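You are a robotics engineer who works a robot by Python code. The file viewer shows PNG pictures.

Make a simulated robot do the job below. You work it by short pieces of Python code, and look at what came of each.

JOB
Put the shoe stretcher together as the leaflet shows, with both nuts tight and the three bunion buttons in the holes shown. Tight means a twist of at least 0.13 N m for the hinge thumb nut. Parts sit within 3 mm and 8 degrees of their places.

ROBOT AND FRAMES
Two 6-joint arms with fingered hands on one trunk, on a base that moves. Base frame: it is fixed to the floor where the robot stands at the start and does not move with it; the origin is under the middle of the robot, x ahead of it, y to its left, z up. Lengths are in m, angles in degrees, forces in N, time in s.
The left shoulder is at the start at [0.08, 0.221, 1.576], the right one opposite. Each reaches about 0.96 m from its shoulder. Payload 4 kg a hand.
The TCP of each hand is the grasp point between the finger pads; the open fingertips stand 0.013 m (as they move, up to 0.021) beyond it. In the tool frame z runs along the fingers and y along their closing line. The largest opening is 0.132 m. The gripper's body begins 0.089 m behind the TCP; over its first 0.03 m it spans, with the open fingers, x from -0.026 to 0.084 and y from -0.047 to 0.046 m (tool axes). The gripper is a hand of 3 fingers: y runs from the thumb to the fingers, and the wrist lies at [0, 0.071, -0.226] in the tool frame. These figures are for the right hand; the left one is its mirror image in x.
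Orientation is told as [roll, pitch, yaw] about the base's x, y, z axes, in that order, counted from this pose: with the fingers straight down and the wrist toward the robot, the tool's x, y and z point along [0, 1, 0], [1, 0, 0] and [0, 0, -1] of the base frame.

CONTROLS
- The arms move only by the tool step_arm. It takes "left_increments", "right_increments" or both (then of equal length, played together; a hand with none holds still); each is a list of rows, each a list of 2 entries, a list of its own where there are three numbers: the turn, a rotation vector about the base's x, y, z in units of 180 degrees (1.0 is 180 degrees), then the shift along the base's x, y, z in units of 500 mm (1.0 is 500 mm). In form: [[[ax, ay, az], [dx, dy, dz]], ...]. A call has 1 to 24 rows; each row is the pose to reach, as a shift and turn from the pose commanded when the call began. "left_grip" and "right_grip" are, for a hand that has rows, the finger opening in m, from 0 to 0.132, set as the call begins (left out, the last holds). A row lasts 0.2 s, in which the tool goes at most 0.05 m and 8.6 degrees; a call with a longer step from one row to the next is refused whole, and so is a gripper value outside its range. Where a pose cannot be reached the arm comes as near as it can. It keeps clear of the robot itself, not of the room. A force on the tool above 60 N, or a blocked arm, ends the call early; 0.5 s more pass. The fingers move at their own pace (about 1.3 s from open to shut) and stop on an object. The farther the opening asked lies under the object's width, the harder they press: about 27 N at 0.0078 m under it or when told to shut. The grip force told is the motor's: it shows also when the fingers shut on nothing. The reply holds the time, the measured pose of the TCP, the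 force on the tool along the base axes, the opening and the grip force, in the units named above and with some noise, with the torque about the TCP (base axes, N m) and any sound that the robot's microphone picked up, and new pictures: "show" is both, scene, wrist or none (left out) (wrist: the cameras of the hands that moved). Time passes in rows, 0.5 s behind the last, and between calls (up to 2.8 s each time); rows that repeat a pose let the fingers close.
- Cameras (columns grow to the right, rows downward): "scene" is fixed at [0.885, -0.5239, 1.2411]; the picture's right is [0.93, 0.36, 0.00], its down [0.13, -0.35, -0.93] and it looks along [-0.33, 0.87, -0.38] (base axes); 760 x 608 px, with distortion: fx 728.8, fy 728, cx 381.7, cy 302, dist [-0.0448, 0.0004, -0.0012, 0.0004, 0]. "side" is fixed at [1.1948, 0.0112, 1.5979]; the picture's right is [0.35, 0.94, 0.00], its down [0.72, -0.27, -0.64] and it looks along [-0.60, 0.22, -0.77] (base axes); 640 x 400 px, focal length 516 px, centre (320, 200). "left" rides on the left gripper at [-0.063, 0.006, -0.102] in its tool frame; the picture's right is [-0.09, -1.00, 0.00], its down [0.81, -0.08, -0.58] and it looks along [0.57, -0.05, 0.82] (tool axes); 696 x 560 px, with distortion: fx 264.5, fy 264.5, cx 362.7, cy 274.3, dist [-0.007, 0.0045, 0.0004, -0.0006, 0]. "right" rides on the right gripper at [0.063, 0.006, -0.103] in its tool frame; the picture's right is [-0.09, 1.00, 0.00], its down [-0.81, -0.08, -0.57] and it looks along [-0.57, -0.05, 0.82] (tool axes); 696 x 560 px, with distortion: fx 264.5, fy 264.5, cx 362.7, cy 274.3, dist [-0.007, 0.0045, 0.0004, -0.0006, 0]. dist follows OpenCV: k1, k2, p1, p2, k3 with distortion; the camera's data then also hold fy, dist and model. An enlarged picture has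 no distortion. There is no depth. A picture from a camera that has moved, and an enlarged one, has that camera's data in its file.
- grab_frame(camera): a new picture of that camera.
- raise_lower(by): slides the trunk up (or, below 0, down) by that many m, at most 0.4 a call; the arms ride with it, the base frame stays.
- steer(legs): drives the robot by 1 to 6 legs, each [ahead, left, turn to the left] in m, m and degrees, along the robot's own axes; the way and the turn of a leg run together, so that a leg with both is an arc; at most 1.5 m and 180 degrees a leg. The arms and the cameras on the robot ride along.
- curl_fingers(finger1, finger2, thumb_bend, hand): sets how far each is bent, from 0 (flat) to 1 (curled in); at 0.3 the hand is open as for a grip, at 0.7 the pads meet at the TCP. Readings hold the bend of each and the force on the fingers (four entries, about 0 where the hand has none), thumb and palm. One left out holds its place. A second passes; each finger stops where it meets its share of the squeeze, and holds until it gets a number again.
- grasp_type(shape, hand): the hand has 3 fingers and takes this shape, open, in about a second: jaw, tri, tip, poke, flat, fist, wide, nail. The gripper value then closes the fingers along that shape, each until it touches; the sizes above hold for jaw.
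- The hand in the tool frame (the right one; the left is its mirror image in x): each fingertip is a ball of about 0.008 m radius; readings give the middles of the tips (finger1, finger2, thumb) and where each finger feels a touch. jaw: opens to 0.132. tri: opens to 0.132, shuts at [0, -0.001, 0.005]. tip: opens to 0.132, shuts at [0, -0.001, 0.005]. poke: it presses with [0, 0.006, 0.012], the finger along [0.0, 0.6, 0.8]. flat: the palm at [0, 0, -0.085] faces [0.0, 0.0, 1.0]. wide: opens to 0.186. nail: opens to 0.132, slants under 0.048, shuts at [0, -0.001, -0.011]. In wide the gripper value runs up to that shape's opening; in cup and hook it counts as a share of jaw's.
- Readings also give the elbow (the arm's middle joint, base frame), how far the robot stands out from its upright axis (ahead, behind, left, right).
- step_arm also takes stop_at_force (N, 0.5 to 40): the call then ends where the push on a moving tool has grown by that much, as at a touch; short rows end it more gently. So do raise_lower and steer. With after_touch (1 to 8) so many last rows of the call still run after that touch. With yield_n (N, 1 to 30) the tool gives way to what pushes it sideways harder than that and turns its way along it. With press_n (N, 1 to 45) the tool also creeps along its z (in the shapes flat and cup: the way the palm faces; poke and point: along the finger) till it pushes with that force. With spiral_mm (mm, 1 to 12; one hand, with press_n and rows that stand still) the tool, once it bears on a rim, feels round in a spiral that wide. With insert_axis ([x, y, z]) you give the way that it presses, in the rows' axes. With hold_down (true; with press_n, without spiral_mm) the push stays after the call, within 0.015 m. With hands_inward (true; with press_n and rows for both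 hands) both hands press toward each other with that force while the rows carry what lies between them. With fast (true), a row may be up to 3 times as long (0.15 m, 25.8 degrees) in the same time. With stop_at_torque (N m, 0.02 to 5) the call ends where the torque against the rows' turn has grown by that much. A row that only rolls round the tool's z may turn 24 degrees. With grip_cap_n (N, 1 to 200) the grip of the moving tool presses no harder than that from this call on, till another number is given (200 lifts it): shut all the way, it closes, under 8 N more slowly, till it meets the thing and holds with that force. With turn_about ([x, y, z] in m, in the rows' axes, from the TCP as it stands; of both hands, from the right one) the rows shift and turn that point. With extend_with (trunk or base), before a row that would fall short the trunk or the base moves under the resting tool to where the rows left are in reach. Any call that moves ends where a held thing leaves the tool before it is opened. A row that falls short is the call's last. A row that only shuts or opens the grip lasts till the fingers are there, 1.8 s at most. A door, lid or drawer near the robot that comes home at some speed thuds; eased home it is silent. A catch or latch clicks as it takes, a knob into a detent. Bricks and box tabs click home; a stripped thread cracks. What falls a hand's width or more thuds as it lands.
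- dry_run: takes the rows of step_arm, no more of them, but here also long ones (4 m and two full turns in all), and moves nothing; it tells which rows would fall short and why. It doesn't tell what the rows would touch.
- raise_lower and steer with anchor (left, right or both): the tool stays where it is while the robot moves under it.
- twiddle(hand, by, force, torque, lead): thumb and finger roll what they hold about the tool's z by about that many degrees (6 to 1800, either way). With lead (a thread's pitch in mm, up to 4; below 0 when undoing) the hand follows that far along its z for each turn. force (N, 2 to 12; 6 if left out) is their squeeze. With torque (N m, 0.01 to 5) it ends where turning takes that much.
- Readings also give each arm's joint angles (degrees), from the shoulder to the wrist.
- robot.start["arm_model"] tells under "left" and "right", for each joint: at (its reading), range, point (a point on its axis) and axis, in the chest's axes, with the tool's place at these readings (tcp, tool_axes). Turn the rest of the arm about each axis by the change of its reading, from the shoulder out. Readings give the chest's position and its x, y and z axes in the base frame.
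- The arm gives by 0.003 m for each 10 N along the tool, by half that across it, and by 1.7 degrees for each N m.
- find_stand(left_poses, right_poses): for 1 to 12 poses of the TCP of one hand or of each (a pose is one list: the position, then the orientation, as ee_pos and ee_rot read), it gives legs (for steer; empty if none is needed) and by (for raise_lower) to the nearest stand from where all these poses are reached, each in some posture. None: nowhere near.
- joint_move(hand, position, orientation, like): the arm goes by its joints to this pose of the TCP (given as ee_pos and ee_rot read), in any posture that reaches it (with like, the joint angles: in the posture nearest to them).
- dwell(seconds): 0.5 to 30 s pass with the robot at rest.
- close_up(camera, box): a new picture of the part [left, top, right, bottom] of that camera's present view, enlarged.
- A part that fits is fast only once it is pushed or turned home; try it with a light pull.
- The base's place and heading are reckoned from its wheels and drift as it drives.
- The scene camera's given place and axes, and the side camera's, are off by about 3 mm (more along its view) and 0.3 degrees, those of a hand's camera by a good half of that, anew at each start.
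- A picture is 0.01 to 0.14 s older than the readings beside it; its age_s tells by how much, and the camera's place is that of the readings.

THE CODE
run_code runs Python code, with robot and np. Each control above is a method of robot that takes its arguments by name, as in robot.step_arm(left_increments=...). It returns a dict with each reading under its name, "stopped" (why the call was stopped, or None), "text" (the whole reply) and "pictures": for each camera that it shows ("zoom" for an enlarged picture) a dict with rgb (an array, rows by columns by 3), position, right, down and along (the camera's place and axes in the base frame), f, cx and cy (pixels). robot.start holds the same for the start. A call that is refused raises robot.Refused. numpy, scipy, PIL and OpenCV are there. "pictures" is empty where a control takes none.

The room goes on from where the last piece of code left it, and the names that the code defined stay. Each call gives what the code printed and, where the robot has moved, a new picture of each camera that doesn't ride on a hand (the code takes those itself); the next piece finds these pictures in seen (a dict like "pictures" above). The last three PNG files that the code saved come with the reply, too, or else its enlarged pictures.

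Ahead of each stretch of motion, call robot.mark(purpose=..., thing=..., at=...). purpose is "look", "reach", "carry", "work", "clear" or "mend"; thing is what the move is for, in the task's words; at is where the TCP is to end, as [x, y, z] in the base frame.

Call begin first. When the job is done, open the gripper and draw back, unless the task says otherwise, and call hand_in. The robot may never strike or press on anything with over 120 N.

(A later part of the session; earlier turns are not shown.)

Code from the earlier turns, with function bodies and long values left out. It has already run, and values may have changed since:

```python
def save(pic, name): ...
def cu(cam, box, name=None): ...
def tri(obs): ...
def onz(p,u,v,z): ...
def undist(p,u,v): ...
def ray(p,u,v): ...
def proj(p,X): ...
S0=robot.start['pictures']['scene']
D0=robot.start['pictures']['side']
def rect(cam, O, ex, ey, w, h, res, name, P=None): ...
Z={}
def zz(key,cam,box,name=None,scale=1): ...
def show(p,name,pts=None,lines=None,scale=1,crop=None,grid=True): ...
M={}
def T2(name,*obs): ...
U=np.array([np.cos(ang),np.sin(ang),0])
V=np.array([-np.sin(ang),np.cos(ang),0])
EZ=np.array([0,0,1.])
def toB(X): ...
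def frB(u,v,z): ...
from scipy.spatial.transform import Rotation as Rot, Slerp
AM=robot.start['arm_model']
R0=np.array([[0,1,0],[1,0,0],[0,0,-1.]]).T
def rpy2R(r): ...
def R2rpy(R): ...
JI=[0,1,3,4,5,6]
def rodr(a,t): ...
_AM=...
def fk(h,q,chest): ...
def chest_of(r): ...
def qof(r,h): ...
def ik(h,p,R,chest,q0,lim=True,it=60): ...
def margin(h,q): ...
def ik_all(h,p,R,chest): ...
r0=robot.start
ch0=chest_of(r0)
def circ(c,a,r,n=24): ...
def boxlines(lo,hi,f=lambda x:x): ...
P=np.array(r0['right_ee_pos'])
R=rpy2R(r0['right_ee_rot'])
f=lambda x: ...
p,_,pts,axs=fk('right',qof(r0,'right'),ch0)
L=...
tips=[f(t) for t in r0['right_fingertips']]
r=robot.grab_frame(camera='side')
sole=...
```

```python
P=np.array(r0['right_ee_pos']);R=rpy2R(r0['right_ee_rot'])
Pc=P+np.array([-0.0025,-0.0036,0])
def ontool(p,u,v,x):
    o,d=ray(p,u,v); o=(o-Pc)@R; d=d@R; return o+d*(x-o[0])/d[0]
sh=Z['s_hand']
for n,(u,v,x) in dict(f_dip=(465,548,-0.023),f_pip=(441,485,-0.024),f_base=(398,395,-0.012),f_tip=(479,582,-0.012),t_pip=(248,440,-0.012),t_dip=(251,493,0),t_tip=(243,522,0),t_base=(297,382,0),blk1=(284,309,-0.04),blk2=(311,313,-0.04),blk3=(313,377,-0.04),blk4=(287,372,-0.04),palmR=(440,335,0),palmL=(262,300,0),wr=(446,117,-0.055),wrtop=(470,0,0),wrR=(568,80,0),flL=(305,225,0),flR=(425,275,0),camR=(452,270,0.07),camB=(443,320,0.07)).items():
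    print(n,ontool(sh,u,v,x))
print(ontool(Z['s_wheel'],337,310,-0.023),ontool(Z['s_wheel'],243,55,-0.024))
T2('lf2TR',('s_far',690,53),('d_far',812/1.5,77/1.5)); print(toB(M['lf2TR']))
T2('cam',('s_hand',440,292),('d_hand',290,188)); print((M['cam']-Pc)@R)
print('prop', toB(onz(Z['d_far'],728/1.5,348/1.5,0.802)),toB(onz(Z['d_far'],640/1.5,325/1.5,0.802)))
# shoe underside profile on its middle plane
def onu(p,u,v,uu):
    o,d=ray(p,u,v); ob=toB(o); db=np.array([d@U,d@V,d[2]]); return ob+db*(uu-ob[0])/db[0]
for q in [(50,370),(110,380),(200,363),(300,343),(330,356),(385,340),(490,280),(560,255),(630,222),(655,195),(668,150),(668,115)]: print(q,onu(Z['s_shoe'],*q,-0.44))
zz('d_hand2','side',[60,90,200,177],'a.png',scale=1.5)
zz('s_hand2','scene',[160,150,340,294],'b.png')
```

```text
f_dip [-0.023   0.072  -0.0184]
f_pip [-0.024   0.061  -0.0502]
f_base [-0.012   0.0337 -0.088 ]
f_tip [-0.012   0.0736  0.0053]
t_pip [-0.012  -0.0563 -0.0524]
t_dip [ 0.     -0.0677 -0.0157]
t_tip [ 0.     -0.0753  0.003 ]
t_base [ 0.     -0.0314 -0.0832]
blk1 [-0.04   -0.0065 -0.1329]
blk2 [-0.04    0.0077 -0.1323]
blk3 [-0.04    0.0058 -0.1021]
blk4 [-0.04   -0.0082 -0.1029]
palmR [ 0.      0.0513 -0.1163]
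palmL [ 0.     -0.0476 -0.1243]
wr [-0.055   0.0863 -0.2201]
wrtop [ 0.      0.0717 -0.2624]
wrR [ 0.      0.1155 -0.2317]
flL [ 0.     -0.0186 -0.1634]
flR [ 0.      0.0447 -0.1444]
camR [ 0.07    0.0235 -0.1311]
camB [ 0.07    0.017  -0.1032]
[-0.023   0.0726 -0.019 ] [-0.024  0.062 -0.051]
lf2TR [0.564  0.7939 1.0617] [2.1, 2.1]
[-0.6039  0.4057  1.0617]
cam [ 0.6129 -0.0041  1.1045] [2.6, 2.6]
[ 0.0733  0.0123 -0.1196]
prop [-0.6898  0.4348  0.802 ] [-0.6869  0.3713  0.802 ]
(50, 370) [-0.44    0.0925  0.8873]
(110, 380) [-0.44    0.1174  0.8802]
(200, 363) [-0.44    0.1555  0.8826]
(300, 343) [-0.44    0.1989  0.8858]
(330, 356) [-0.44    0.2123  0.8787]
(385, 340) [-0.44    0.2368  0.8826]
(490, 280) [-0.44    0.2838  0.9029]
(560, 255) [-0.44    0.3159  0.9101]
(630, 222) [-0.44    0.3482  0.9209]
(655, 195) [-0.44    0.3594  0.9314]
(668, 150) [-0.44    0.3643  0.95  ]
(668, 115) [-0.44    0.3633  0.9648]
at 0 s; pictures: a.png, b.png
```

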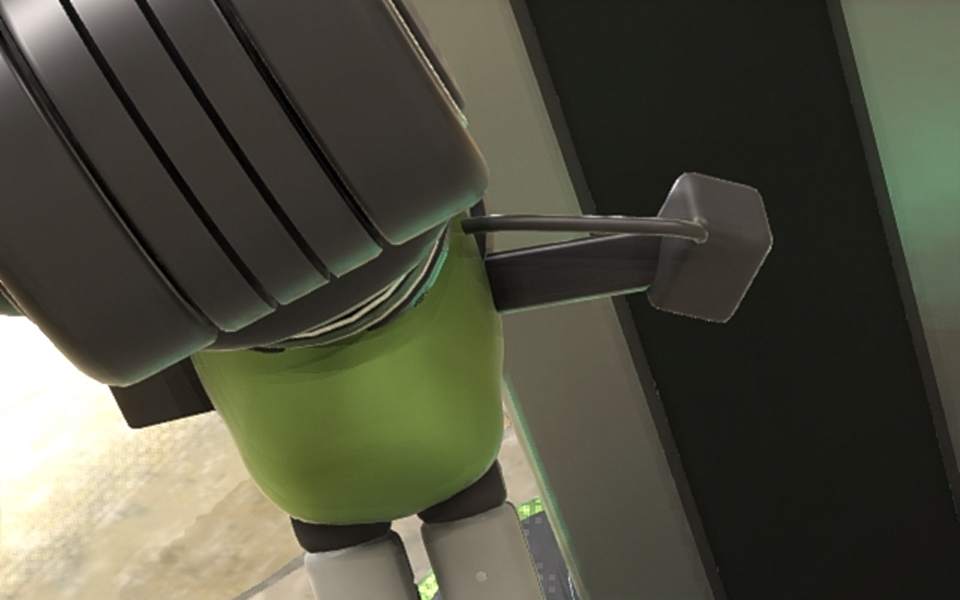

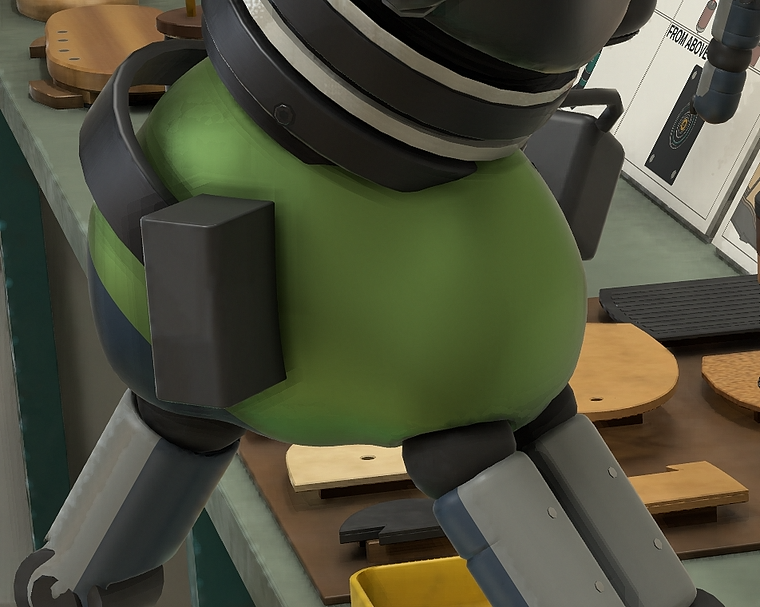

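```python
from scipy.spatial import cKDTree
ZT=0.798
RB=np.array([U,V,EZ]).T   # bench->base
def quad(a,b,c,st=0.004):
    a,b,c=map(np.array,(a,b,c)); n1=max(2,int(np.linalg.norm(b-a)/st)+1); n2=max(2,int(np.linalg.norm(c-a)/st)+1)
    s,t=np.meshgrid(np.linspace(0,1,n1),np.linspace(0,1,n2)); return (a+s[...,None]*(b-a)+t[...,None]*(c-a)).reshape(-1,3)
def boxpts(lo,hi,st=0.004):
    x0,y0,z0=lo;x1,y1,z1=hi
    return np.vstack([quad((x0,y0,z1),(x1,y0,z1),(x0,y1,z1),st),quad((x0,y0,z0),(x1,y0,z0),(x0,y0,z1),st),quad((x0,y1,z0),(x1,y1,z0),(x0,y1,z1),st),quad((x0,y0,z0),(x0,y1,z0),(x0,y0,z1),st),quad((x1,y0,z0),(x1,y1,z0),(x1,y0,z1),st)])
OB={}
OB['leaf1']=np.vstack([quad((-0.302,0.261+d,0.80),(0.118,0.261+d,0.80),(-0.302,0.412+d,1.062)) for d in(0,0.005)]+[quad((-0.302,0.262,0.802),(0.118,0.262,0.802),(-0.302,0.445,0.802)),boxpts((-0.215,0.43,0.8),(0.03,0.44,1.0))])
OB['leaf2']=np.vstack([quad((-1.02,0.255+d,0.80),(-0.599,0.255+d,0.80),(-1.02,0.406+d,1.062)) for d in(0,0.005)]+[quad((-0.8,0.255,0.802),(-0.599,0.255,0.802),(-0.8,0.443,0.802)),boxpts((-0.9,0.33,0.8),(-0.687,0.44,0.92))])
vs=np.array([0.088,0.10,0.12,0.17,0.23,0.26,0.285,0.31,0.333,0.348,0.358,0.364]);hw=np.array([0.005,0.026,0.038,0.042,0.044,0.049,0.051,0.048,0.041,0.031,0.017,0.003])
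zl=lambda v:np.interp(v,[0.088,0.117,0.21,0.24,0.284,0.316,0.348,0.36,0.364],[0.885,0.878,0.876,0.88,0.90,0.908,0.92,0.931,0.95])
sp=[]
for v in np.arange(0.088,0.3645,0.003):
    w=np.interp(v,vs,hw); sp.append(quad((-0.453-w,v,zl(v)),(-0.453+w,v,zl(v)),(-0.453-w,v,0.972),0.004))
OB['shoe']=np.vstack(sp+[boxpts((-0.495,0.118,0.8),(-0.413,0.237,0.814)),boxpts((-0.47,0.14,0.8),(-0.436,0.175,0.88))])
OB['wall']=quad((-1.0,0.465,0.8),(0.3,0.465,0.8),(-1.0,0.465,1.5),0.008)
OB['tray']=boxpts((-0.51,-0.045,0.8),(-0.335,0.05,0.826))
TREES={k:cKDTree(v) for k,v in OB.items()}
def fingerpts(yt,sgn,x):
    b=np.array([x,sgn*0.031,-0.09]); t=np.array([x,sgn*yt,0.005]); d=t-b; Ln=np.linalg.norm(d)
    bow=np.sqrt(max(0.110**2-Ln**2,0))*0.42
    n=np.array([0,d[2],-d[1]])/Ln*sgn
    pip=b+d*0.44+n*bow; dip=b+d*0.80+n*bow*0.72
    S=[]
    for a,c,ra,rc in((b,pip,0.011,0.012),(pip,dip,0.012,0.011),(dip,t,0.011,0.008)):
        for s in np.linspace(0,1,5): S.append([*(a+(c-a)*s),ra+(rc-ra)*s])
    return S
def handsph(h,w):
    yt=w/2+0.008
    S=fingerpts(yt,1,0.012)+fingerpts(yt,1,-0.012)+fingerpts(yt,-1,0)
    for y in(-0.022,0,0.022):
        for z in(-0.111,-0.125): S.append([0,y,z,0.029])
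    S+=[[-0.031,0,-0.108,0.012],[-0.031,0,-0.126,0.012],[0.070,0.008,-0.112,0.019],[0.075,0.008,-0.12,0.016],[0.045,0.008,-0.118,0.012]]
    for s in(0.03,0.055,0.08,0.1): S.append([0,0.071-0.639*s,-0.226+0.769*s,0.037])
    S=np.array(S)
    if h=='left': S[:,0]*=-1
    return S
def clear_hand(h,pB,RBt,w,extra=None,trees=None):
    S=handsph(h,w); C=pB+S[:,:3]@RBt.T; rad=S[:,3]
    if extra is None: extra=np.array([[*(pB+RBt@np.array([0,0.071,-0.226])),0.068]])
    C=np.vstack([C,extra[:,:3]]); rad=np.r_[rad,extra[:,3]]
    out={}
    for k,t in (trees or TREES).items():
        d=t.query(C)[0]-rad; out[k]=round(float(d.min()),4)
    out['table']=round(float((C[:,2]-rad).min()-ZT),4)
    return out
def Rb(yaw,tilt=0,roll=0):
    # bench-frame tool rotation: yaw = bench angle of tool y; tilt about tool y; roll about tool x
    y=np.array([np.cos(np.radians(yaw)),np.sin(np.radians(yaw)),0]); z=np.array([0,0,-1.]); x=np.cross(y,z)
    return np.array([x,y,z]).T@Rot.from_euler('XY',[roll,tilt],degrees=True).as_matrix()
res=[]
for h in('left','right'):
  for yaw0 in(90,-90):
    best=[]
    for u in(-0.545,-0.535,-0.525,-0.51,-0.49,-0.47,-0.45,-0.43):
      vc=np.interp(u,[-0.56,-0.52,-0.48,-0.45,-0.42],[0.369,0.366,0.364,0.366,0.372])
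      bb=None
      for dy in(-10,0,10):
        for tilt in range(-50,51,5):
          for roll in(-20,-10,0,10,20):
            Rt=Rb(yaw0+dy,tilt,roll); c=clear_hand(h,np.array([u,vc,0.818]),Rt,0.055)
            m=min(v for k,v in c.items() if k!='table')
            if bb is None or m>bb[0]: bb=(m,dy,tilt,roll,-Rt[:,2].round(2),c)
      print(h,yaw0,u,bb)
```

```text
left 90 -0.545 (-0.0046, 10, 5, -10, array([ 0.12, -0.16,  0.98]), {'leaf1': 0.1432, 'leaf2': 0.0001, 'shoe': -0.0046, 'wall': -0.0045, 'tray': 0.2463, 'table': 0.0009})
left 90 -0.535 (-0.009, 10, 5, -10, array([ 0.12, -0.16,  0.98]), {'leaf1': 0.1332, 'leaf2': 0.0101, 'shoe': -0.009, 'wall': -0.0038, 'tray': 0.245, 'table': 0.0009})
left 90 -0.525 (-0.0103, 10, 0, -10, array([ 0.03, -0.17,  0.98]), {'leaf1': 0.132, 'leaf2': 0.0008, 'shoe': -0.0103, 'wall': 0.0006, 'tray': 0.2434, 'table': 0.0009})
left 90 -0.51 (-0.0153, 10, 50, -20, array([ 0.79, -0.08,  0.6 ]), {'leaf1': -0.0128, 'leaf2': 0.0717, 'shoe': -0.0096, 'wall': -0.0153, 'tray': 0.2474, 'table': -0.0032})
left 90 -0.49 (-0.0171, -10, -10, -20, array([-0.23, -0.3 ,  0.93]), {'leaf1': 0.127, 'leaf2': 0.0082, 'shoe': -0.0171, 'wall': 0.035, 'tray': 0.2363, 'table': -0.0048})
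left 90 -0.47 (-0.0169, -10, -20, -20, array([-0.39, -0.26,  0.88]), {'leaf1': 0.1292, 'leaf2': -0.0127, 'shoe': -0.0169, 'wall': 0.0248, 'tray': 0.2385, 'table': -0.0046})
left 90 -0.45 (-0.0155, 10, 25, -20, array([ 0.47, -0.23,  0.85]), {'leaf1': -0.0126, 'leaf2': 0.1256, 'shoe': -0.0155, 'wall': 0.0178, 'tray': 0.241, 'table': -0.0044})
left 90 -0.43 (-0.0134, 10, 20, -20, array([ 0.39, -0.26,  0.88]), {'leaf1': -0.0134, 'leaf2': 0.1449, 'shoe': -0.0108, 'wall': 0.0195, 'tray': 0.2439, 'table': -0.0046})
left -90 -0.545 (0.0178, 0, -5, -10, array([0.09, 0.17, 0.98]), {'leaf1': 0.1632, 'leaf2': 0.0178, 'shoe': 0.0179, 'wall': 0.0213, 'tray': 0.26, 'table': 0.0009})
left -90 -0.535 (0.0169, 0, 0, -10, array([-0.  ,  0.17,  0.98]), {'leaf1': 0.1728, 'leaf2': 0.0169, 'shoe': 0.0218, 'wall': 0.022, 'tray': 0.2589, 'table': 0.0009})
left -90 -0.525 (0.0134, 0, 0, -10, array([-0.  ,  0.17,  0.98]), {'leaf1': 0.1633, 'leaf2': 0.0187, 'shoe': 0.0134, 'wall': 0.0228, 'tray': 0.2579, 'table': 0.0009})
left -90 -0.51 (0.0105, 0, 15, 0, array([-0.26, -0.  ,  0.97]), {'leaf1': 0.1876, 'leaf2': 0.0105, 'shoe': 0.014, 'wall': 0.0315, 'tray': 0.2508, 'table': 0.0041})
left -90 -0.49 (0.0063, 10, 10, -20, array([-0.23,  0.3 ,  0.93]), {'leaf1': 0.1623, 'leaf2': 0.0064, 'shoe': 0.0063, 'wall': 0.0137, 'tray': 0.2586, 'table': -0.0048})
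left -90 -0.47 (0.0056, 0, 15, -20, array([-0.26,  0.33,  0.91]), {'leaf1': 0.1494, 'leaf2': 0.0058, 'shoe': 0.0056, 'wall': 0.0095, 'tray': 0.26, 'table': -0.0047})
left -90 -0.45 (0.0038, 0, -20, -20, array([0.34, 0.32, 0.88]), {'leaf1': 0.0069, 'leaf2': 0.1134, 'shoe': 0.0038, 'wall': 0.0092, 'tray': 0.2608, 'table': -0.0046})
left -90 -0.43 (0.0077, -10, -15, -20, array([0.31, 0.28, 0.91]), {'leaf1': 0.0077, 'leaf2': 0.1315, 'shoe': 0.0078, 'wall': 0.0108, 'tray': 0.2634, 'table': -0.0047})
right 90 -0.545 (0.0023, -10, 5, -10, array([ 0.06, -0.19,  0.98]), {'leaf1': 0.1505, 'leaf2': 0.0035, 'shoe': 0.0032, 'wall': 0.0023, 'tray': 0.2475, 'table': 0.0009})
right 90 -0.535 (-0.0002, -10, 0, -10, array([-0.03, -0.17,  0.98]), {'leaf1': 0.1598, 'leaf2': 0.0014, 'shoe': 0.0042, 'wall': -0.0002, 'tray': 0.2466, 'table': 0.0009})
right 90 -0.525 (-0.004, -10, -5, -20, array([-0.14, -0.32,  0.94]), {'leaf1': 0.1796, 'leaf2': -0.004, 'shoe': 0.0016, 'wall': 0.0375, 'tray': 0.2393, 'table': -0.0048})
right 90 -0.51 (-0.0078, -10, -5, -10, array([-0.12, -0.16,  0.98]), {'leaf1': 0.1541, 'leaf2': 0.007, 'shoe': -0.0078, 'wall': -0.0022, 'tray': 0.2437, 'table': 0.0009})
right 90 -0.49 (-0.0106, -10, -10, -10, array([-0.2 , -0.14,  0.97]), {'leaf1': 0.1532, 'leaf2': 0.0078, 'shoe': -0.0106, 'wall': -0.005, 'tray': 0.243, 'table': 0.001})
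right 90 -0.47 (-0.0127, -10, -20, -20, array([-0.39, -0.26,  0.88]), {'leaf1': 0.1439, 'leaf2': -0.0127, 'shoe': -0.0117, 'wall': 0.0248, 'tray': 0.2385, 'table': -0.0046})
right 90 -0.45 (-0.0175, 10, 25, -20, array([ 0.47, -0.23,  0.85]), {'leaf1': -0.0126, 'leaf2': 0.121, 'shoe': -0.0175, 'wall': 0.0178, 'tray': 0.241, 'table': -0.0044})
right 90 -0.43 (-0.0171, 10, 15, -20, array([ 0.31, -0.28,  0.91]), {'leaf1': 0.0061, 'leaf2': 0.1183, 'shoe': -0.0171, 'wall': 0.0247, 'tray': 0.2428, 'table': -0.0047})
right -90 -0.545 (0.0148, 10, -5, -10, array([0.06, 0.19, 0.98]), {'leaf1': 0.1516, 'leaf2': 0.026, 'shoe': 0.0148, 'wall': 0.0215, 'tray': 0.261, 'table': 0.0009})
right -90 -0.535 (0.0134, 10, -5, -10, array([0.06, 0.19, 0.98]), {'leaf1': 0.1418, 'leaf2': 0.0349, 'shoe': 0.0134, 'wall': 0.0223, 'tray': 0.2591, 'table': 0.0009})
right -90 -0.525 (0.0106, 10, 0, -10, array([-0.03,  0.17,  0.98]), {'leaf1': 0.1407, 'leaf2': 0.0291, 'shoe': 0.0106, 'wall': 0.0238, 'tray': 0.2572, 'table': 0.0009})
right -90 -0.51 (0.0081, 10, 0, -20, array([-0.06,  0.34,  0.94]), {'leaf1': 0.1361, 'leaf2': 0.022, 'shoe': 0.0108, 'wall': 0.0081, 'tray': 0.261, 'table': -0.0048})
right -90 -0.49 (0.0063, 10, 10, -20, array([-0.23,  0.3 ,  0.93]), {'leaf1': 0.1359, 'leaf2': 0.0064, 'shoe': 0.0063, 'wall': 0.0137, 'tray': 0.2586, 'table': -0.0048})
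right -90 -0.47 (0.0056, 0, 15, -20, array([-0.26,  0.33,  0.91]), {'leaf1': 0.1184, 'leaf2': 0.0058, 'shoe': 0.0056, 'wall': 0.0095, 'tray': 0.26, 'table': -0.0047})
right -90 -0.45 (0.0038, 0, -20, -20, array([0.34, 0.32, 0.88]), {'leaf1': 0.0069, 'leaf2': 0.1308, 'shoe': 0.0038, 'wall': 0.0092, 'tray': 0.2608, 'table': -0.0046})
right -90 -0.43 (0.0077, -10, -15, -20, array([0.31, 0.28, 0.91]), {'leaf1': 0.0077, 'leaf2': 0.1447, 'shoe': 0.0078, 'wall': 0.0108, 'tray': 0.2634, 'table': -0.0047})
at 0 s; pictures: none, as the robot has not moved
```

```python
zz('s_wall','scene',[400,480,760,608],'a.png')
zz('r_wall','right',[480,0,696,200],'b.png')
dirB=np.array([np.cos(np.radians(-103)),np.sin(np.radians(-103)),0]); outB=np.array([-dirB[1],dirB[0],0])
hingeB=np.array([-0.3653,0.2913,0])-0.107*dirB-0.003*outB; print('hingeB',hingeB)
for h in('left','right'):
  for yaw0 in(-13,167):
    for s in(0.06,0.075,0.09,0.105,0.12):
      c0=hingeB+s*dirB+outB*np.interp(s,[0.06,0.08,0.1,0.12],[0.008,0.006,0.004,0.0]); c0[2]=0.815
      bb=[]
      for dy in(-10,0,10):
        for tilt in range(-50,51,5):
          for roll in(-20,-10,0,10,20):
            Rt=Rb(yaw0+dy,tilt,roll); c=clear_hand(h,c0,Rt,0.052)
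            m=min(v for k,v in c.items() if k!='table')
            bb.append((m,dy,tilt,roll,-Rt[:,2].round(2),c['leaf1'],c['shoe'],c['table']))
      bb.sort(key=lambda x:-x[0]); print(h,yaw0,s,bb[0]); print('      small',[b for b in bb if abs(b[2])<=25 and abs(b[3])<=10][0])
```

```text
hingeB [-0.3442  0.3962  0.    ]
left -13 0.06 (-0.0042, -10, 0, -10, array([-0.16,  0.07,  0.98]), -0.0019, -0.0042, -0.0018)
      small (-0.0042, -10, 0, -10, array([-0.16,  0.07,  0.98]), -0.0019, -0.0042, -0.0018)
left -13 0.075 (-0.0055, -10, -5, -10, array([-0.13,  0.15,  0.98]), -0.0016, -0.0055, -0.0018)
      small (-0.0055, -10, -5, -10, array([-0.13,  0.15,  0.98]), -0.0016, -0.0055, -0.0018)
left -13 0.09 (-0.0046, 0, -5, 0, array([0.02, 0.08, 1.  ]), -0.0046, -0.0004, 0.003)
      small (-0.0046, 0, -5, 0, array([0.02, 0.08, 1.  ]), -0.0046, -0.0004, 0.003)
left -13 0.105 (-0.001, 0, 50, 20, array([ 0.04, -0.8 ,  0.6 ]), -0.001, 0.0002, -0.0143)
      small (-0.0022, -10, 10, 10, array([ 0.09, -0.23,  0.97]), -0.0022, -0.0012, -0.0038)
left -13 0.12 (0.0022, -10, -5, 10, array([0.19, 0.01, 0.98]), 0.0029, 0.0022, -0.0028)
      small (0.0022, -10, -5, 10, array([0.19, 0.01, 0.98]), 0.0029, 0.0022, -0.0028)
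left 167 0.06 (-0.001, 10, 15, 0, array([0.01, 0.26, 0.97]), 0.0023, 0.0075, 0.0011)
      small (-0.001, 10, 15, 0, array([0.01, 0.26, 0.97]), 0.0023, 0.0075, 0.0011)
left 167 0.075 (-0.0001, 10, 15, 0, array([0.01, 0.26, 0.97]), 0.001, -0.0001, 0.0011)
      small (-0.0001, 10, 15, 0, array([0.01, 0.26, 0.97]), 0.001, -0.0001, 0.0011)
left 167 0.09 (-0.0032, 0, 20, 0, array([0.08, 0.33, 0.94]), -0.0032, 0.005, 0.0002)
      small (-0.0032, 0, 20, 0, array([0.08, 0.33, 0.94]), -0.0032, 0.005, 0.0002)
left 167 0.105 (0.0009, -10, 0, -10, array([ 0.16, -0.07,  0.98]), 0.0023, 0.0009, -0.0018)
      small (0.0009, -10, 0, -10, array([ 0.16, -0.07,  0.98]), 0.0023, 0.0009, -0.0018)
left 167 0.12 (0.0036, -10, 15, -20, array([0.41, 0.11, 0.91]), 0.0036, 0.0043, -0.0072)
      small (0.0021, -10, 25, 0, array([0.17, 0.39, 0.91]), 0.0023, 0.0023, -0.0006)
right -13 0.06 (-0.0019, -10, 0, -10, array([-0.16,  0.07,  0.98]), -0.0019, 0.0006, -0.0018)
      small (-0.0019, -10, 0, -10, array([-0.16,  0.07,  0.98]), -0.0019, 0.0006, -0.0018)
right -13 0.075 (-0.0022, -10, -5, -10, array([-0.13,  0.15,  0.98]), -0.0016, -0.0022, -0.0018)
      small (-0.0022, -10, -5, -10, array([-0.13,  0.15,  0.98]), -0.0016, -0.0022, -0.0018)
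right -13 0.09 (-0.0046, 0, -5, 0, array([0.02, 0.08, 1.  ]), -0.0046, -0.0004, 0.003)
      small (-0.0046, 0, -5, 0, array([0.02, 0.08, 1.  ]), -0.0046, -0.0004, 0.003)
right -13 0.105 (-0.001, 0, 50, 20, array([ 0.04, -0.8 ,  0.6 ]), -0.001, 0.0002, -0.0143)
      small (-0.0022, -10, 10, 10, array([ 0.09, -0.23,  0.97]), -0.0022, -0.0012, -0.0038)
right -13 0.12 (0.0005, -10, -10, 10, array([0.23, 0.09, 0.97]), 0.0005, 0.0053, -0.0038)
      small (0.0005, -10, -10, 10, array([0.23, 0.09, 0.97]), 0.0005, 0.0053, -0.0038)
right 167 0.06 (-0.001, 10, 15, 0, array([0.01, 0.26, 0.97]), 0.0023, 0.0075, 0.0011)
      small (-0.001, 10, 15, 0, array([0.01, 0.26, 0.97]), 0.0023, 0.0075, 0.0011)
right 167 0.075 (-0.0001, 10, 15, 0, array([0.01, 0.26, 0.97]), 0.001, -0.0001, 0.0011)
      small (-0.0001, 10, 15, 0, array([0.01, 0.26, 0.97]), 0.001, -0.0001, 0.0011)
right 167 0.09 (-0.0032, 0, 20, 0, array([0.08, 0.33, 0.94]), -0.0032, 0.005, 0.0002)
      small (-0.0032, 0, 20, 0, array([0.08, 0.33, 0.94]), -0.0032, 0.005, 0.0002)
right 167 0.105 (0.0014, -10, -10, -20, array([ 0.24, -0.29,  0.93]), 0.002, 0.0014, -0.0073)
      small (0.0009, -10, 0, -10, array([ 0.16, -0.07,  0.98]), 0.0023, 0.0009, -0.0018)
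right 167 0.12 (0.002, -10, 10, -20, array([0.38, 0.03, 0.93]), 0.0061, 0.002, -0.0073)
      small (0.0015, -10, 15, -10, array([0.26, 0.17, 0.95]), 0.0084, 0.0015, -0.0017)
at 0 s; pictures: a.png, b.png
```

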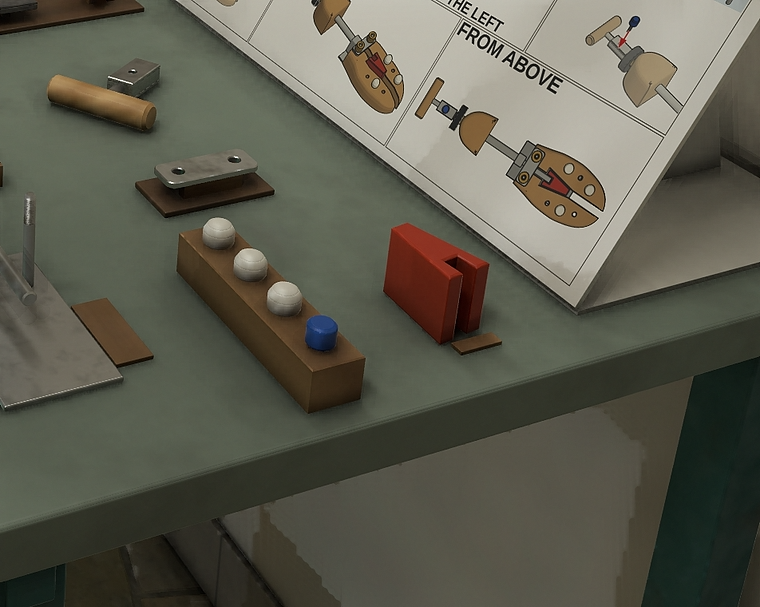

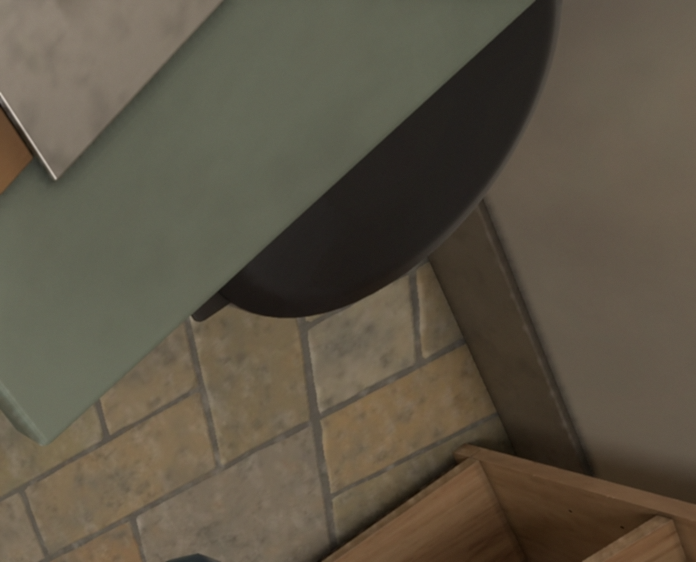

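```python
print('wall floor',toB(onz(Z['r_wall'],432,262,0)),toB(onz(Z['r_wall'],510,450,0)),toB(onz(Z['s_wall'],165,533,0)),toB(onz(Z['s_wall'],225,600,0)))
for q in [(105,463),(331,540),(53,545)]: print('board',toB(onz(Z['d_far'],q[0]/1.5,q[1]/1.5,0.801)))
for h in('left','right'):
  for yaw0 in(-13,167):
    for s in(0.005,0.015,0.025,0.04):
      c0=hingeB+s*dirB+outB*0.003; c0[2]=0.817
      bb=[]
      for dy in(-10,0,10):
        for tilt in range(-30,31,5):
          for roll in(-15,-10,-5,0,5,10,15):
            Rt=Rb(yaw0+dy,tilt,roll); c=clear_hand(h,c0,Rt,0.048)
            m=min(v for k,v in c.items() if k!='table')
            bb.append((m,dy,tilt,roll,-Rt[:,2].round(2),c['leaf1'],c['shoe'],c['wall']))
      bb.sort(key=lambda x:-x[0]); print(h,yaw0,s,bb[0]); print('      small',[b for b in bb if abs(b[2])<=10 and abs(b[3])<=5][0])
for h in('left','right'):
  for yaw in range(-180,180,15):
    c=clear_hand(h,np.array([-0.557,0.302,0.812]),Rb(yaw),0.026); print(h,yaw,c['leaf2'],c['shoe'],c['wall'])
```

```text
wall floor [0.6718 0.4674 0.    ] [0.9831 0.4609 0.    ] [-0.5633  0.454   0.    ] [-0.4535  0.4659  0.    ]
board [-0.372   0.0712  0.801 ]
board [-0.373   0.2341  0.801 ]
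board [-0.2855  0.071   0.801 ]
left -13 0.005 (0.007, -10, 20, 0, array([-0.13, -0.31,  0.94]), 0.007, 0.0076, 0.0488)
      small (-0.0058, -10, 10, 0, array([-0.07, -0.16,  0.98]), -0.0058, 0.0157, 0.0467)
left -13 0.015 (0.0079, 0, 15, -5, array([-0.14, -0.23,  0.96]), 0.0079, 0.0079, 0.0656)
      small (0.0015, -10, 10, 0, array([-0.07, -0.16,  0.98]), 0.0015, 0.0123, 0.0564)
left -13 0.025 (0.0062, -10, 15, 0, array([-0.1 , -0.24,  0.97]), 0.0069, 0.0062, 0.0673)
      small (0.0036, -10, 10, 0, array([-0.07, -0.16,  0.98]), 0.0036, 0.0092, 0.0661)
left -13 0.04 (0.0028, -10, 5, 0, array([-0.03, -0.08,  1.  ]), 0.0028, 0.0094, 0.0767)
      small (0.0028, -10, 5, 0, array([-0.03, -0.08,  1.  ]), 0.0028, 0.0094, 0.0767)
left 167 0.005 (0.0025, -10, -10, 0, array([-0.07, -0.16,  0.98]), 0.0025, 0.005, 0.0068)
      small (0.0025, -10, -10, 0, array([-0.07, -0.16,  0.98]), 0.0025, 0.005, 0.0068)
left 167 0.015 (0.0019, -10, -10, 0, array([-0.07, -0.16,  0.98]), 0.0022, 0.0019, 0.0164)
      small (0.0019, -10, -10, 0, array([-0.07, -0.16,  0.98]), 0.0022, 0.0019, 0.0164)
left 167 0.025 (0.0009, 10, 0, 0, array([-0., -0.,  1.]), 0.0009, 0.0071, 0.0025)
      small (0.0009, 10, 0, 0, array([-0., -0.,  1.]), 0.0009, 0.0071, 0.0025)
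left 167 0.04 (0.0037, -10, 0, 5, array([-0.08,  0.03,  1.  ]), 0.0092, 0.0037, 0.0052)
      small (0.0037, -10, 0, 5, array([-0.08,  0.03,  1.  ]), 0.0092, 0.0037, 0.0052)
right -13 0.005 (0.0076, -10, 20, -5, array([-0.21, -0.28,  0.94]), 0.0087, 0.0076, 0.0288)
      small (-0.0058, -10, 10, 0, array([-0.07, -0.16,  0.98]), -0.0058, 0.0307, 0.0131)
right -13 0.015 (0.0088, -10, 15, -5, array([-0.18, -0.21,  0.96]), 0.01, 0.0088, 0.0284)
      small (0.0015, -10, 10, 0, array([-0.07, -0.16,  0.98]), 0.0015, 0.0235, 0.0225)
right -13 0.025 (0.0086, -10, 10, -5, array([-0.15, -0.13,  0.98]), 0.0086, 0.0104, 0.0279)
      small (0.0086, -10, 10, -5, array([-0.15, -0.13,  0.98]), 0.0086, 0.0104, 0.0279)
right -13 0.04 (0.0044, -10, 5, -5, array([-0.11, -0.05,  0.99]), 0.0044, 0.0084, 0.0322)
      small (0.0044, -10, 5, -5, array([-0.11, -0.05,  0.99]), 0.0044, 0.0084, 0.0322)
right 167 0.005 (0.004, 10, -5, 0, array([-0.  , -0.09,  1.  ]), 0.004, 0.0069, 0.0223)
      small (0.004, 10, -5, 0, array([-0.  , -0.09,  1.  ]), 0.004, 0.0069, 0.0223)
right 167 0.015 (0.0056, 10, 0, 0, array([-0., -0.,  1.]), 0.0056, 0.0106, 0.0124)
      small (0.0056, 10, 0, 0, array([-0., -0.,  1.]), 0.0056, 0.0106, 0.0124)
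right 167 0.025 (0.0032, 0, 0, 5, array([-0.08,  0.02,  1.  ]), 0.0093, 0.0032, 0.0056)
      small (0.0032, 0, 0, 5, array([-0.08,  0.02,  1.  ]), 0.0093, 0.0032, 0.0056)
right 167 0.04 (0.0014, 10, 5, 0, array([0.  , 0.09, 1.  ]), 0.0014, 0.0072, 0.0171)
      small (0.0014, 10, 5, 0, array([0.  , 0.09, 1.  ]), 0.0014, 0.0072, 0.0171)
left -180 -0.0101 0.0038 0.0721
left -165 -0.0097 0.0053 0.0767
left -150 -0.0107 0.0081 0.0861
left -135 -0.0092 0.0121 0.0997
left -120 -0.0167 0.0143 0.1083
left -105 -0.0068 0.012 0.1033
left -90 0.0092 0.0119 0.1016
left -75 0.0074 0.0094 0.1034
left -60 0.0023 0.0017 0.1082
left -45 -0.0016 -0.0017 0.1161
left -30 -0.0034 -0.0046 0.123
left -15 -0.005 -0.0065 0.1134
left 0 -0.0095 -0.0066 0.095
left 15 -0.0099 -0.0051 0.0767
left 30 -0.0078 -0.0037 0.0595
left 45 0.0012 -0.0168 0.0449
left 60 0.0043 -0.0177 0.0336
left 75 -0.0048 -0.0175 0.0266
left 90 -0.0228 -0.0171 0.0241
left 105 -0.0378 -0.0177 0.0265
left 120 -0.0423 -0.0076 0.0336
left 135 -0.0334 0.0086 0.0448
left 150 -0.0206 0.0055 0.0596
left 165 -0.0108 0.0039 0.0726
right -180 -0.0101 0.0038 0.0951
right -165 -0.0097 0.0053 0.1134
right -150 -0.0107 0.0081 0.123
right -135 -0.0092 -0.0057 0.1161
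right -120 -0.0004 -0.0163 0.1083
right -105 0.0053 -0.0168 0.1033
right -90 0.0102 -0.0174 0.1016
right -75 0.0074 -0.018 0.1034
right -60 0.0023 -0.0164 0.1082
right -45 -0.0016 -0.0053 0.0997
right -30 -0.0034 -0.0046 0.0861
right -15 -0.005 -0.0065 0.0767
right 0 -0.0095 -0.0066 0.0721
right 15 -0.0099 -0.0051 0.0726
right 30 -0.0078 -0.0019 0.0595
right 45 0.0012 0.0014 0.0449
right 60 -0.0081 0.0091 0.0336
right 75 -0.0171 0.012 0.0266
right 90 -0.0228 0.0119 0.0241
right 105 -0.0378 0.0139 0.0265
right 120 -0.0423 0.0132 0.0336
right 135 -0.0334 0.0086 0.0448
right 150 -0.0206 0.0055 0.0596
right 165 -0.0108 0.0039 0.0767
at 0 s; pictures: none, as the robot has not moved
```

```python
RS=robot.start['pictures']['right']
T2('estop',(RS,165,33),(D0,240,220)); T2('led',(RS,213,156),(D0,157,244))
zb=M['led'][2]
for q in [(252,150),(248,168),(225,188),(170,195),(235,80),(205,10)]: print(q,onz(RS,*q,zb))
for z in (0.3,0.45,0.6):
    print(z,[toB(onz(Z['r_wall'],*q,z)).round(3) for q in[(225,295),(300,316),(430,260),(520,130),(555,10)]])
zz('d_under','side',[160,300,320,400],'a.png')
zz('r_under','right',[330,0,580,200],'b.png')
zz('s_under','scene',[300,500,600,608],'c.png')
```

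```text
estop [0.1992 0.1225 0.3273] [2.5, 2.5]
led [ 0.1805 -0.1316  0.2988] [6.6, 6.6]
(252, 150) [ 0.295  -0.1202  0.2988]
(248, 168) [ 0.268  -0.165   0.2988]
(225, 188) [ 0.1808 -0.2138  0.2988]
(170, 195) [ 0.0075 -0.2186  0.2988]
(235, 80) [0.3057 0.0346 0.2988]
(205, 10) [0.2867 0.1572 0.2988]
0.3 [array([0.381, 0.176, 0.3  ]), array([0.447, 0.214, 0.3  ]), array([0.489, 0.309, 0.3  ]), array([0.449, 0.39 , 0.3  ]), array([0.391, 0.43 , 0.3  ])]
0.45 [array([0.312, 0.122, 0.45 ]), array([0.365, 0.153, 0.45 ]), array([0.399, 0.23 , 0.45 ]), array([0.367, 0.295, 0.45 ]), array([0.32 , 0.328, 0.45 ])]
0.6 [array([0.243, 0.069, 0.6  ]), array([0.284, 0.092, 0.6  ]), array([0.31 , 0.151, 0.6  ]), array([0.285, 0.201, 0.6  ]), array([0.249, 0.226, 0.6  ])]
at 0 s; pictures: a.png, b.png, c.png
```

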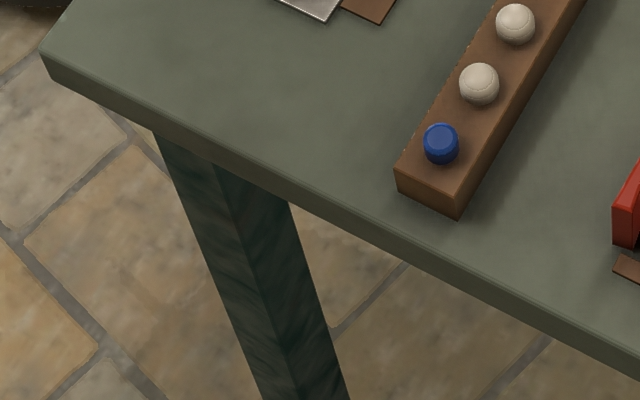

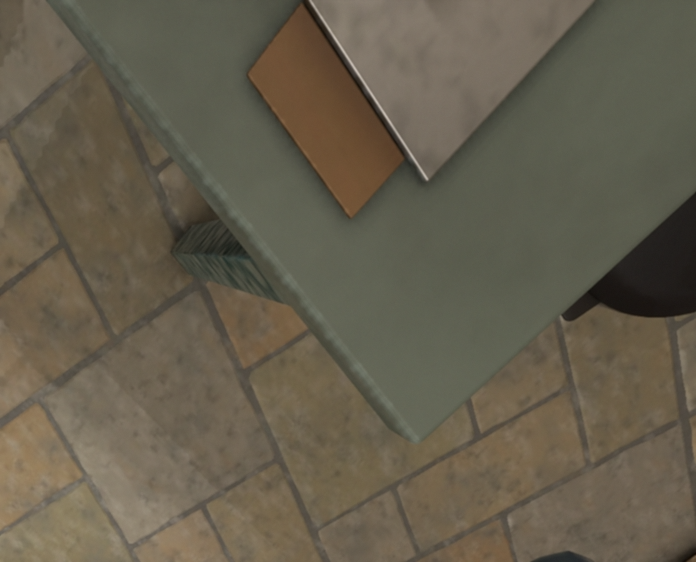

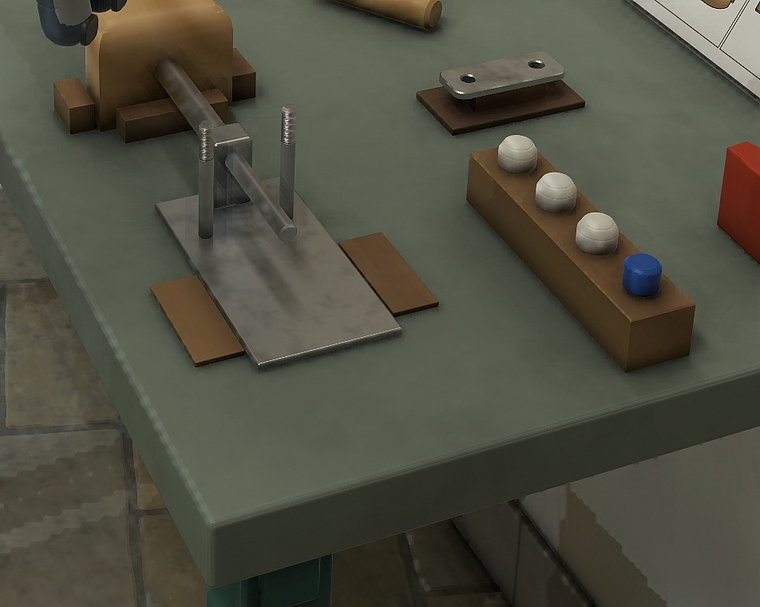

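```python
def chestB(ub,vb,hd,zc):
    Rz=Rot.from_euler('z',hd,degrees=True).as_matrix()
    return (np.array([ub,vb,zc])+Rz@np.array([0.0056,0,0]),Rz)
def ik_best(h,p,R,ch):
    # analytic start for the first three joints, both wrist flips
    m=_AM[h]; W=p+R@np.array([0,0.0705,-0.226]); Wc=ch[1].T@(W-ch[0]); sh=m['pt'][1]
    d=Wc-sh; a=np.degrees(np.arctan2(d[1],d[0])); L=np.linalg.norm(d)
    L1=np.linalg.norm(m['pt'][2]-m['pt'][1]);L2=np.linalg.norm(m['pt'][4]-m['pt'][2])
    if L>L1+L2-0.002: return []
    j1=a if h=='left' else -a
    out=[]
    el=np.degrees(np.arccos(np.clip((L*L-L1*L1-L2*L2)/(2*L1*L2),-1,1)))
    j2=np.degrees(np.arctan2(np.hypot(d[0],d[1]),-d[2]))-el/2-6
    for j4,j5,j6 in((0,-60,0),(60,-60,90),(-60,-60,-90)):
        q,e=ik(h,p,R,ch,[j1,j2,el+8,j4,j5,j6],lim=False,it=40)
        if e<1e-3:
            q=(q+180)%360-180; q2=q.copy();q2[3]+=180;q2[4]*=-1;q2[5]+=180;q2=(q2+180)%360-180
            return sorted([q,q2],key=lambda x:x[4])
    return []
for st in [(-0.2,-0.36,90,1.40),(-0.22,-0.33,75,1.40),(-0.22,-0.36,60,1.40)]:
  ch=chestB(*st); print('STAND',st)
  K=[('A pick','left',(-0.535,0.368,0.818),Rb(-85,0,-10)),('A place','left',(0.016,-0.02,0.86),Rb(-85,0,-10)),
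   ('B pick','left',(-0.345,0.381,0.817),Rb(-18,15,-5)),('B place','left',(0.015,0.02,0.86),Rb(85,15,-5)),
   ('B pick','right',(-0.345,0.381,0.817),Rb(-18,15,-5)),('B place','right',(0.015,0.02,0.86),Rb(85,15,-5)),
   ('nut2','left',(-0.557,0.302,0.812),Rb(-90)),
   ('w pick','right',(0.089,0.193,0.83),Rb(107)),('w place','right',(0.055,0,0.84),Rb(-80)),('w pick2','right',(0.089,0.193,0.83),Rb(-92)),('w place2','right',(0.055,0,0.84),Rb(80)),
   ('plate','right',(-0.052,0.15,0.814),Rb(0)),('plate','right',(-0.052,0.15,0.814),Rb(180)),('plate pl','right',(0,0,0.84),Rb(0)),('plate pl','right',(0,0,0.84),Rb(180))]
  for n,h,p,R in K:
    print('  ',n,h,[q.round(0) for q in ik_best(h,np.array(p),R,ch)][:1])
```

```text
STAND (-0.2, -0.36, 90, 1.4)
   A pick left [array([ 10.,  50.,  24.,   4., -43., 172.])]
   A place left [array([ -62.,   18.,   85.,  -27.,  -90., -116.])]
   B pick left [array([-10.,  39.,  41., -36., -66., -81.])]
   B place left [array([ -55.,   39.,   50.,   22., -120.,   62.])]
   B pick right []
   B place right [array([   9.,   -4.,  110.,   15., -142.,   -1.])]
   nut2 left [array([ 15.,  24.,  66.,  12., -52., 161.])]
   w pick right [array([   5.,   26.,   66.,  -18., -129.,  -29.])]
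   w place right [array([ 12., -26., 125.,  16., -63., 155.])]
   w pick2 right [array([  9.,   4.,  97.,   5., -61., 172.])]
   w place2 right [array([   7.,   -4.,  108.,    3., -143.,    4.])]
   plate right [array([ -1.,   7.,  90.,  40., -95.,  95.])]
   plate right [array([ -19.,   11.,   85.,  -40., -107.,  -80.])]
   plate pl right [array([  10.,  -15.,  117.,   41., -106.,   91.])]
   plate pl right [array([ -19.,  -13.,  116.,  -41., -112.,  -84.])]
STAND (-0.22, -0.33, 75, 1.4)
   A pick left [array([ 28.,  27.,  64.,   4., -61., 171.])]
   A place left [array([ -56.,   12.,   94.,  -29.,  -97., -109.])]
   B pick left [array([  4.,  21.,  71., -34., -76., -88.])]
   B place left [array([ -47.,   28.,   68.,   27., -124.,   72.])]
   B pick right []
   B place right [array([  -6.,    0.,  105.,   14., -142.,   -2.])]
   nut2 left [array([ 34.,  11.,  85.,  14., -58., 158.])]
   w pick right [array([ -10.,   32.,   56.,  -17., -125.,  -27.])]
   w place right [array([ -3., -21., 122.,  15., -64., 156.])]
   w pick2 right [array([ -6.,   9.,  91.,   5., -60., 172.])]
   w place2 right [array([  -7.,    0.,  103.,    2., -143.,    4.])]
   plate right [array([-15.,  12.,  84.,  40., -95.,  94.])]
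   plate right [array([ -32.,   15.,   79.,  -39., -104.,  -80.])]
   plate pl right [array([  -5.,  -10.,  113.,   41., -107.,   91.])]
   plate pl right [array([ -31.,   -9.,  112.,  -41., -110.,  -87.])]
STAND (-0.22, -0.36, 60, 1.4)
   A pick left [array([ 48.,  26.,  65.,   7., -62., 166.])]
   A place left [array([ -42.,    5.,  102.,  -29.,  -98., -110.])]
   B pick left [array([ 24.,  17.,  76., -33., -75., -92.])]
   B place left [array([ -31.,   20.,   79.,   28., -128.,   74.])]
   B pick right []
   B place right [array([ -22.,   14.,   88.,   15., -138.,   -1.])]
   nut2 left [array([ 55.,  11.,  85.,  18., -60., 151.])]
   w pick right []
   w place right [array([-21.,  -7., 110.,  13., -66., 159.])]
   w pick2 right [array([-22.,  23.,  70.,   5., -54., 173.])]
   w place2 right [array([ -23.,   14.,   85.,    3., -139.,    5.])]
   plate right [array([-29.,  28.,  60.,  40., -89.,  88.])]
   plate right [array([-44.,  32.,  54., -39., -96., -77.])]
   plate pl right [array([ -22.,    4.,   99.,   41., -105.,   92.])]
   plate pl right [array([ -42.,    4.,   98.,  -41., -107.,  -89.])]
at 0 s; pictures: none, as the robot has not moved
```

```python
def _ang(ax,a,b):
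    a=a-ax*(ax@a);b=b-ax*(ax@b); return np.arctan2(ax@np.cross(a,b),a@b)
for h,m in _AM.items():
    m['Wt']=m['R'].T@(m['pt'][4]-m['tcp'])
    m['L1']=np.linalg.norm(m['pt'][2]-m['pt'][1]);m['L2']=np.linalg.norm(m['pt'][4]-m['pt'][2])
    m['e0']=_ang(m['ax'][2],m['pt'][2]-m['pt'][1],m['pt'][4]-m['pt'][2])
    m['b0']=_ang(m['ax'][4],m['ax'][3],m['ax'][5])
    print(h,m['Wt'],m['L1'],m['L2'],np.degrees(m['e0']),np.degrees(m['b0']))
def ika(h,p,R,ch):
    m=_AM[h]; ax=m['ax'];pt=m['pt']
    Rc=ch[1].T@R; W=ch[1].T@(p-ch[0])+Rc@m['Wt']; d=W-pt[1]; L=np.linalg.norm(d)
    c=(L*L-m['L1']**2-m['L2']**2)/(2*m['L1']*m['L2'])
    if c>1: return None
    t3=np.arccos(c)*np.sign(m['e0'])-m['e0']
    t1=_ang(ax[0],pt[4]-pt[1],d); R1=rodr(ax[0],t1); R3=rodr(ax[2],t3)
    w0=pt[2]-pt[1]+R3@(pt[4]-pt[2]); t2=_ang(ax[1],w0,R1.T@d)
    R123=R1@rodr(ax[1],t2)@R3; Rw=R123.T@Rc@m['R'].T
    a6=Rw@ax[5]; b=np.arccos(np.clip(a6@ax[3],-1,1))*np.sign(m['b0']); t5=b-m['b0']
    R5=rodr(ax[4],t5); t4=_ang(ax[3],R5@ax[5],a6)
    Rr=(rodr(ax[3],t4)@R5).T@Rw; e=np.cross(ax[5],[0.1,0.9,0.2]); t6=_ang(ax[5],e,Rr@e)
    q=m['at']+np.degrees([t1,t2,t3,t4,t5,t6]); return (q+180)%360-180
print(ika('left',np.array(r0['left_ee_pos']),rpy2R(r0['left_ee_rot']),ch0),ika('right',np.array(r0['right_ee_pos']),rpy2R(r0['right_ee_rot']),ch0))
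def pathmargin(h,poses,ch):
    mm=1e9;prev=None
    for p,R in poses:
        q=ika(h,np.array(p,float),R,ch)
        if q is None: return -99
        if prev is not None: q[[3,5]]=prev[[3,5]]+(q[[3,5]]-prev[[3,5]]+180)%360-180
        prev=q; mg=margin(h,q); mg[2]-=8
        mm=min(mm,mg.min(),abs(q[4])-10)
    return mm
def op(p0,p1,y0,y1,tilt=0,roll=0,lift=0.07,n=7,tilt1=None):
    p0=np.array(p0);p1=np.array(p1); t1=tilt if tilt1 is None else tilt1
    return [(p0,Rb(y0,tilt,roll))]+[(p0+(p1-p0)*s+[0,0,lift],Rb(y0+(y1-y0)*s,tilt+(t1-tilt)*s,roll)) for s in np.linspace(0,1,n)]+[(p1,Rb(y1,t1,roll))]
OPS={
'A':[('left',op((-0.535,0.368,0.818),(0.016,-0.02,0.84),-85,-85,0,-10,lift=0.17))],
'B':[(h,op((-0.345,0.381,0.817),(0.015,0.02,0.845),-18,85,15,-5,lift=0.17)) for h in('left','right')],
'wedge':[(h,op((0.089,0.193,0.83),(0.055,0,0.84),a,b)) for h in('left','right') for a,b in((107,-80),(107,280),(-92,80),(268,80))],
'plate':[(h,op((-0.052,0.15,0.814),(0,0,0.84),a,a)) for h in('left','right') for a in(0,180)],
'nut2':[('left',op((-0.557,0.302,0.812),(0,0.018,0.86),-90,b,lift=0.17)) for b in(-90,-45,0)],
'handle':[(h,op((-0.175,0.165,0.808),(-0.195,0,0.825),a,a-123.6)) for h in('left','right') for a in(213.6,33.6)],
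'btn':[(h,op((0.088,0.11,0.826),(0.1,-0.02,0.835),a,a)) for h in('left','right') for a in(45,90,135)]+[(h,op((0.088,0.11,0.826),(0.1,-0.02,0.835),a,a)) for h in('left','right') for a in(-45,-90,-135)],
}
import itertools,time
t=time.time();out=[]
for ub,vb,hd,zc in itertools.product((-0.32,-0.27,-0.22),(-0.34,-0.28,-0.22),(55,70,85),(1.45,1.52,1.57)):
    ch=chestB(ub,vb,hd,zc); sc={}
    for k,alts in OPS.items():
        v=[pathmargin(h,ps,ch) for h,ps in alts]; sc[k]=(round(max(v)),int(np.argmax(v)))
    out.append((min(x[0] for x in sc.values()),ub,vb,hd,zc,sc))
out.sort(key=lambda x:-x[0]); print(time.time()-t)
for o in out[:15]: print(o)
```

```text
left [-0.      0.0708 -0.2256] 0.3769147516349022 0.3440882590266631 41.74526094229212 -115.16237628703095
right [ 0.      0.0707 -0.2256] 0.37689522416714166 0.34411929617503295 22.139126042706856 -115.84085634255423
[  40.8356   32.5953   52.4155  -27.531  -114.8668  -45.7884] [ -13.9978   44.5701   30.7825    9.6828 -114.3178   14.9442]
10.074464559555054
(-82, -0.22, -0.34, 85, 1.45, {'A': (-82, 0), 'B': (-31, 0), 'wedge': (-23, 4), 'plate': (26, 1), 'nut2': (-77, 0), 'handle': (-13, 1), 'btn': (20, 7)})
(-84, -0.22, -0.34, 70, 1.45, {'A': (-84, 0), 'B': (-37, 0), 'wedge': (-15, 2), 'plate': (22, 1), 'nut2': (-79, 0), 'handle': (-18, 0), 'btn': (27, 2)})
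(-87, -0.27, -0.34, 70, 1.45, {'A': (-87, 0), 'B': (-34, 0), 'wedge': (-30, 6), 'plate': (19, 1), 'nut2': (-82, 0), 'handle': (-14, 0), 'btn': (25, 7)})
(-87, -0.22, -0.34, 55, 1.45, {'A': (-87, 0), 'B': (-41, 0), 'wedge': (-18, 0), 'plate': (20, 1), 'nut2': (-81, 0), 'handle': (-18, 0), 'btn': (27, 11)})
(-87, -0.22, -0.28, 85, 1.45, {'A': (-87, 0), 'B': (-36, 0), 'wedge': (-10, 2), 'plate': (19, 1), 'nut2': (-82, 0), 'handle': (-15, 0), 'btn': (27, 2)})
(-89, -0.32, -0.28, 85, 1.45, {'A': (-3, 0), 'B': (-47, 1), 'wedge': (-25, 4), 'plate': (15, 1), 'nut2': (-89, 0), 'handle': (-8, 0), 'btn': (13, 10)})
(-89, -0.27, -0.34, 55, 1.45, {'A': (-89, 0), 'B': (-39, 0), 'wedge': (-16, 2), 'plate': (16, 1), 'nut2': (-83, 0), 'handle': (-14, 0), 'btn': (27, 2)})
(-90, -0.32, -0.28, 70, 1.45, {'A': (-7, 0), 'B': (-34, 0), 'wedge': (-21, 4), 'plate': (12, 3), 'nut2': (-90, 0), 'handle': (-7, 0), 'btn': (23, 8)})
(-90, -0.27, -0.28, 85, 1.45, {'A': (-90, 0), 'B': (-33, 0), 'wedge': (-27, 4), 'plate': (17, 1), 'nut2': (-85, 0), 'handle': (-11, 0), 'btn': (17, 8)})
(-90, -0.22, -0.34, 70, 1.52, {'A': (-90, 0), 'B': (-26, 0), 'wedge': (-19, 6), 'plate': (27, 1), 'nut2': (-87, 0), 'handle': (-7, 1), 'btn': (33, 9)})
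(-91, -0.32, -0.34, 55, 1.45, {'A': (-91, 0), 'B': (-37, 0), 'wedge': (-26, 6), 'plate': (15, 3), 'nut2': (-86, 0), 'handle': (-11, 0), 'btn': (27, 2)})
(-91, -0.22, -0.28, 70, 1.45, {'A': (-91, 0), 'B': (-40, 0), 'wedge': (-18, 2), 'plate': (14, 1), 'nut2': (-85, 0), 'handle': (-13, 0), 'btn': (27, 2)})
(-93, -0.32, -0.22, 85, 1.45, {'A': (-4, 0), 'B': (-45, 1), 'wedge': (-28, 4), 'plate': (8, 1), 'nut2': (-93, 0), 'handle': (-4, 0), 'btn': (13, 8)})
(-93, -0.27, -0.28, 70, 1.45, {'A': (-93, 0), 'B': (-38, 0), 'wedge': (-10, 2), 'plate': (11, 1), 'nut2': (-87, 0), 'handle': (-10, 0), 'btn': (32, 2)})
(-93, -0.22, -0.34, 55, 1.52, {'A': (-93, 0), 'B': (-30, 0), 'wedge': (-9, 2), 'plate': (24, 1), 'nut2': (-89, 0), 'handle': (-8, 0), 'btn': (36, 9)})
at 0 s; pictures: none, as the robot has not moved
```

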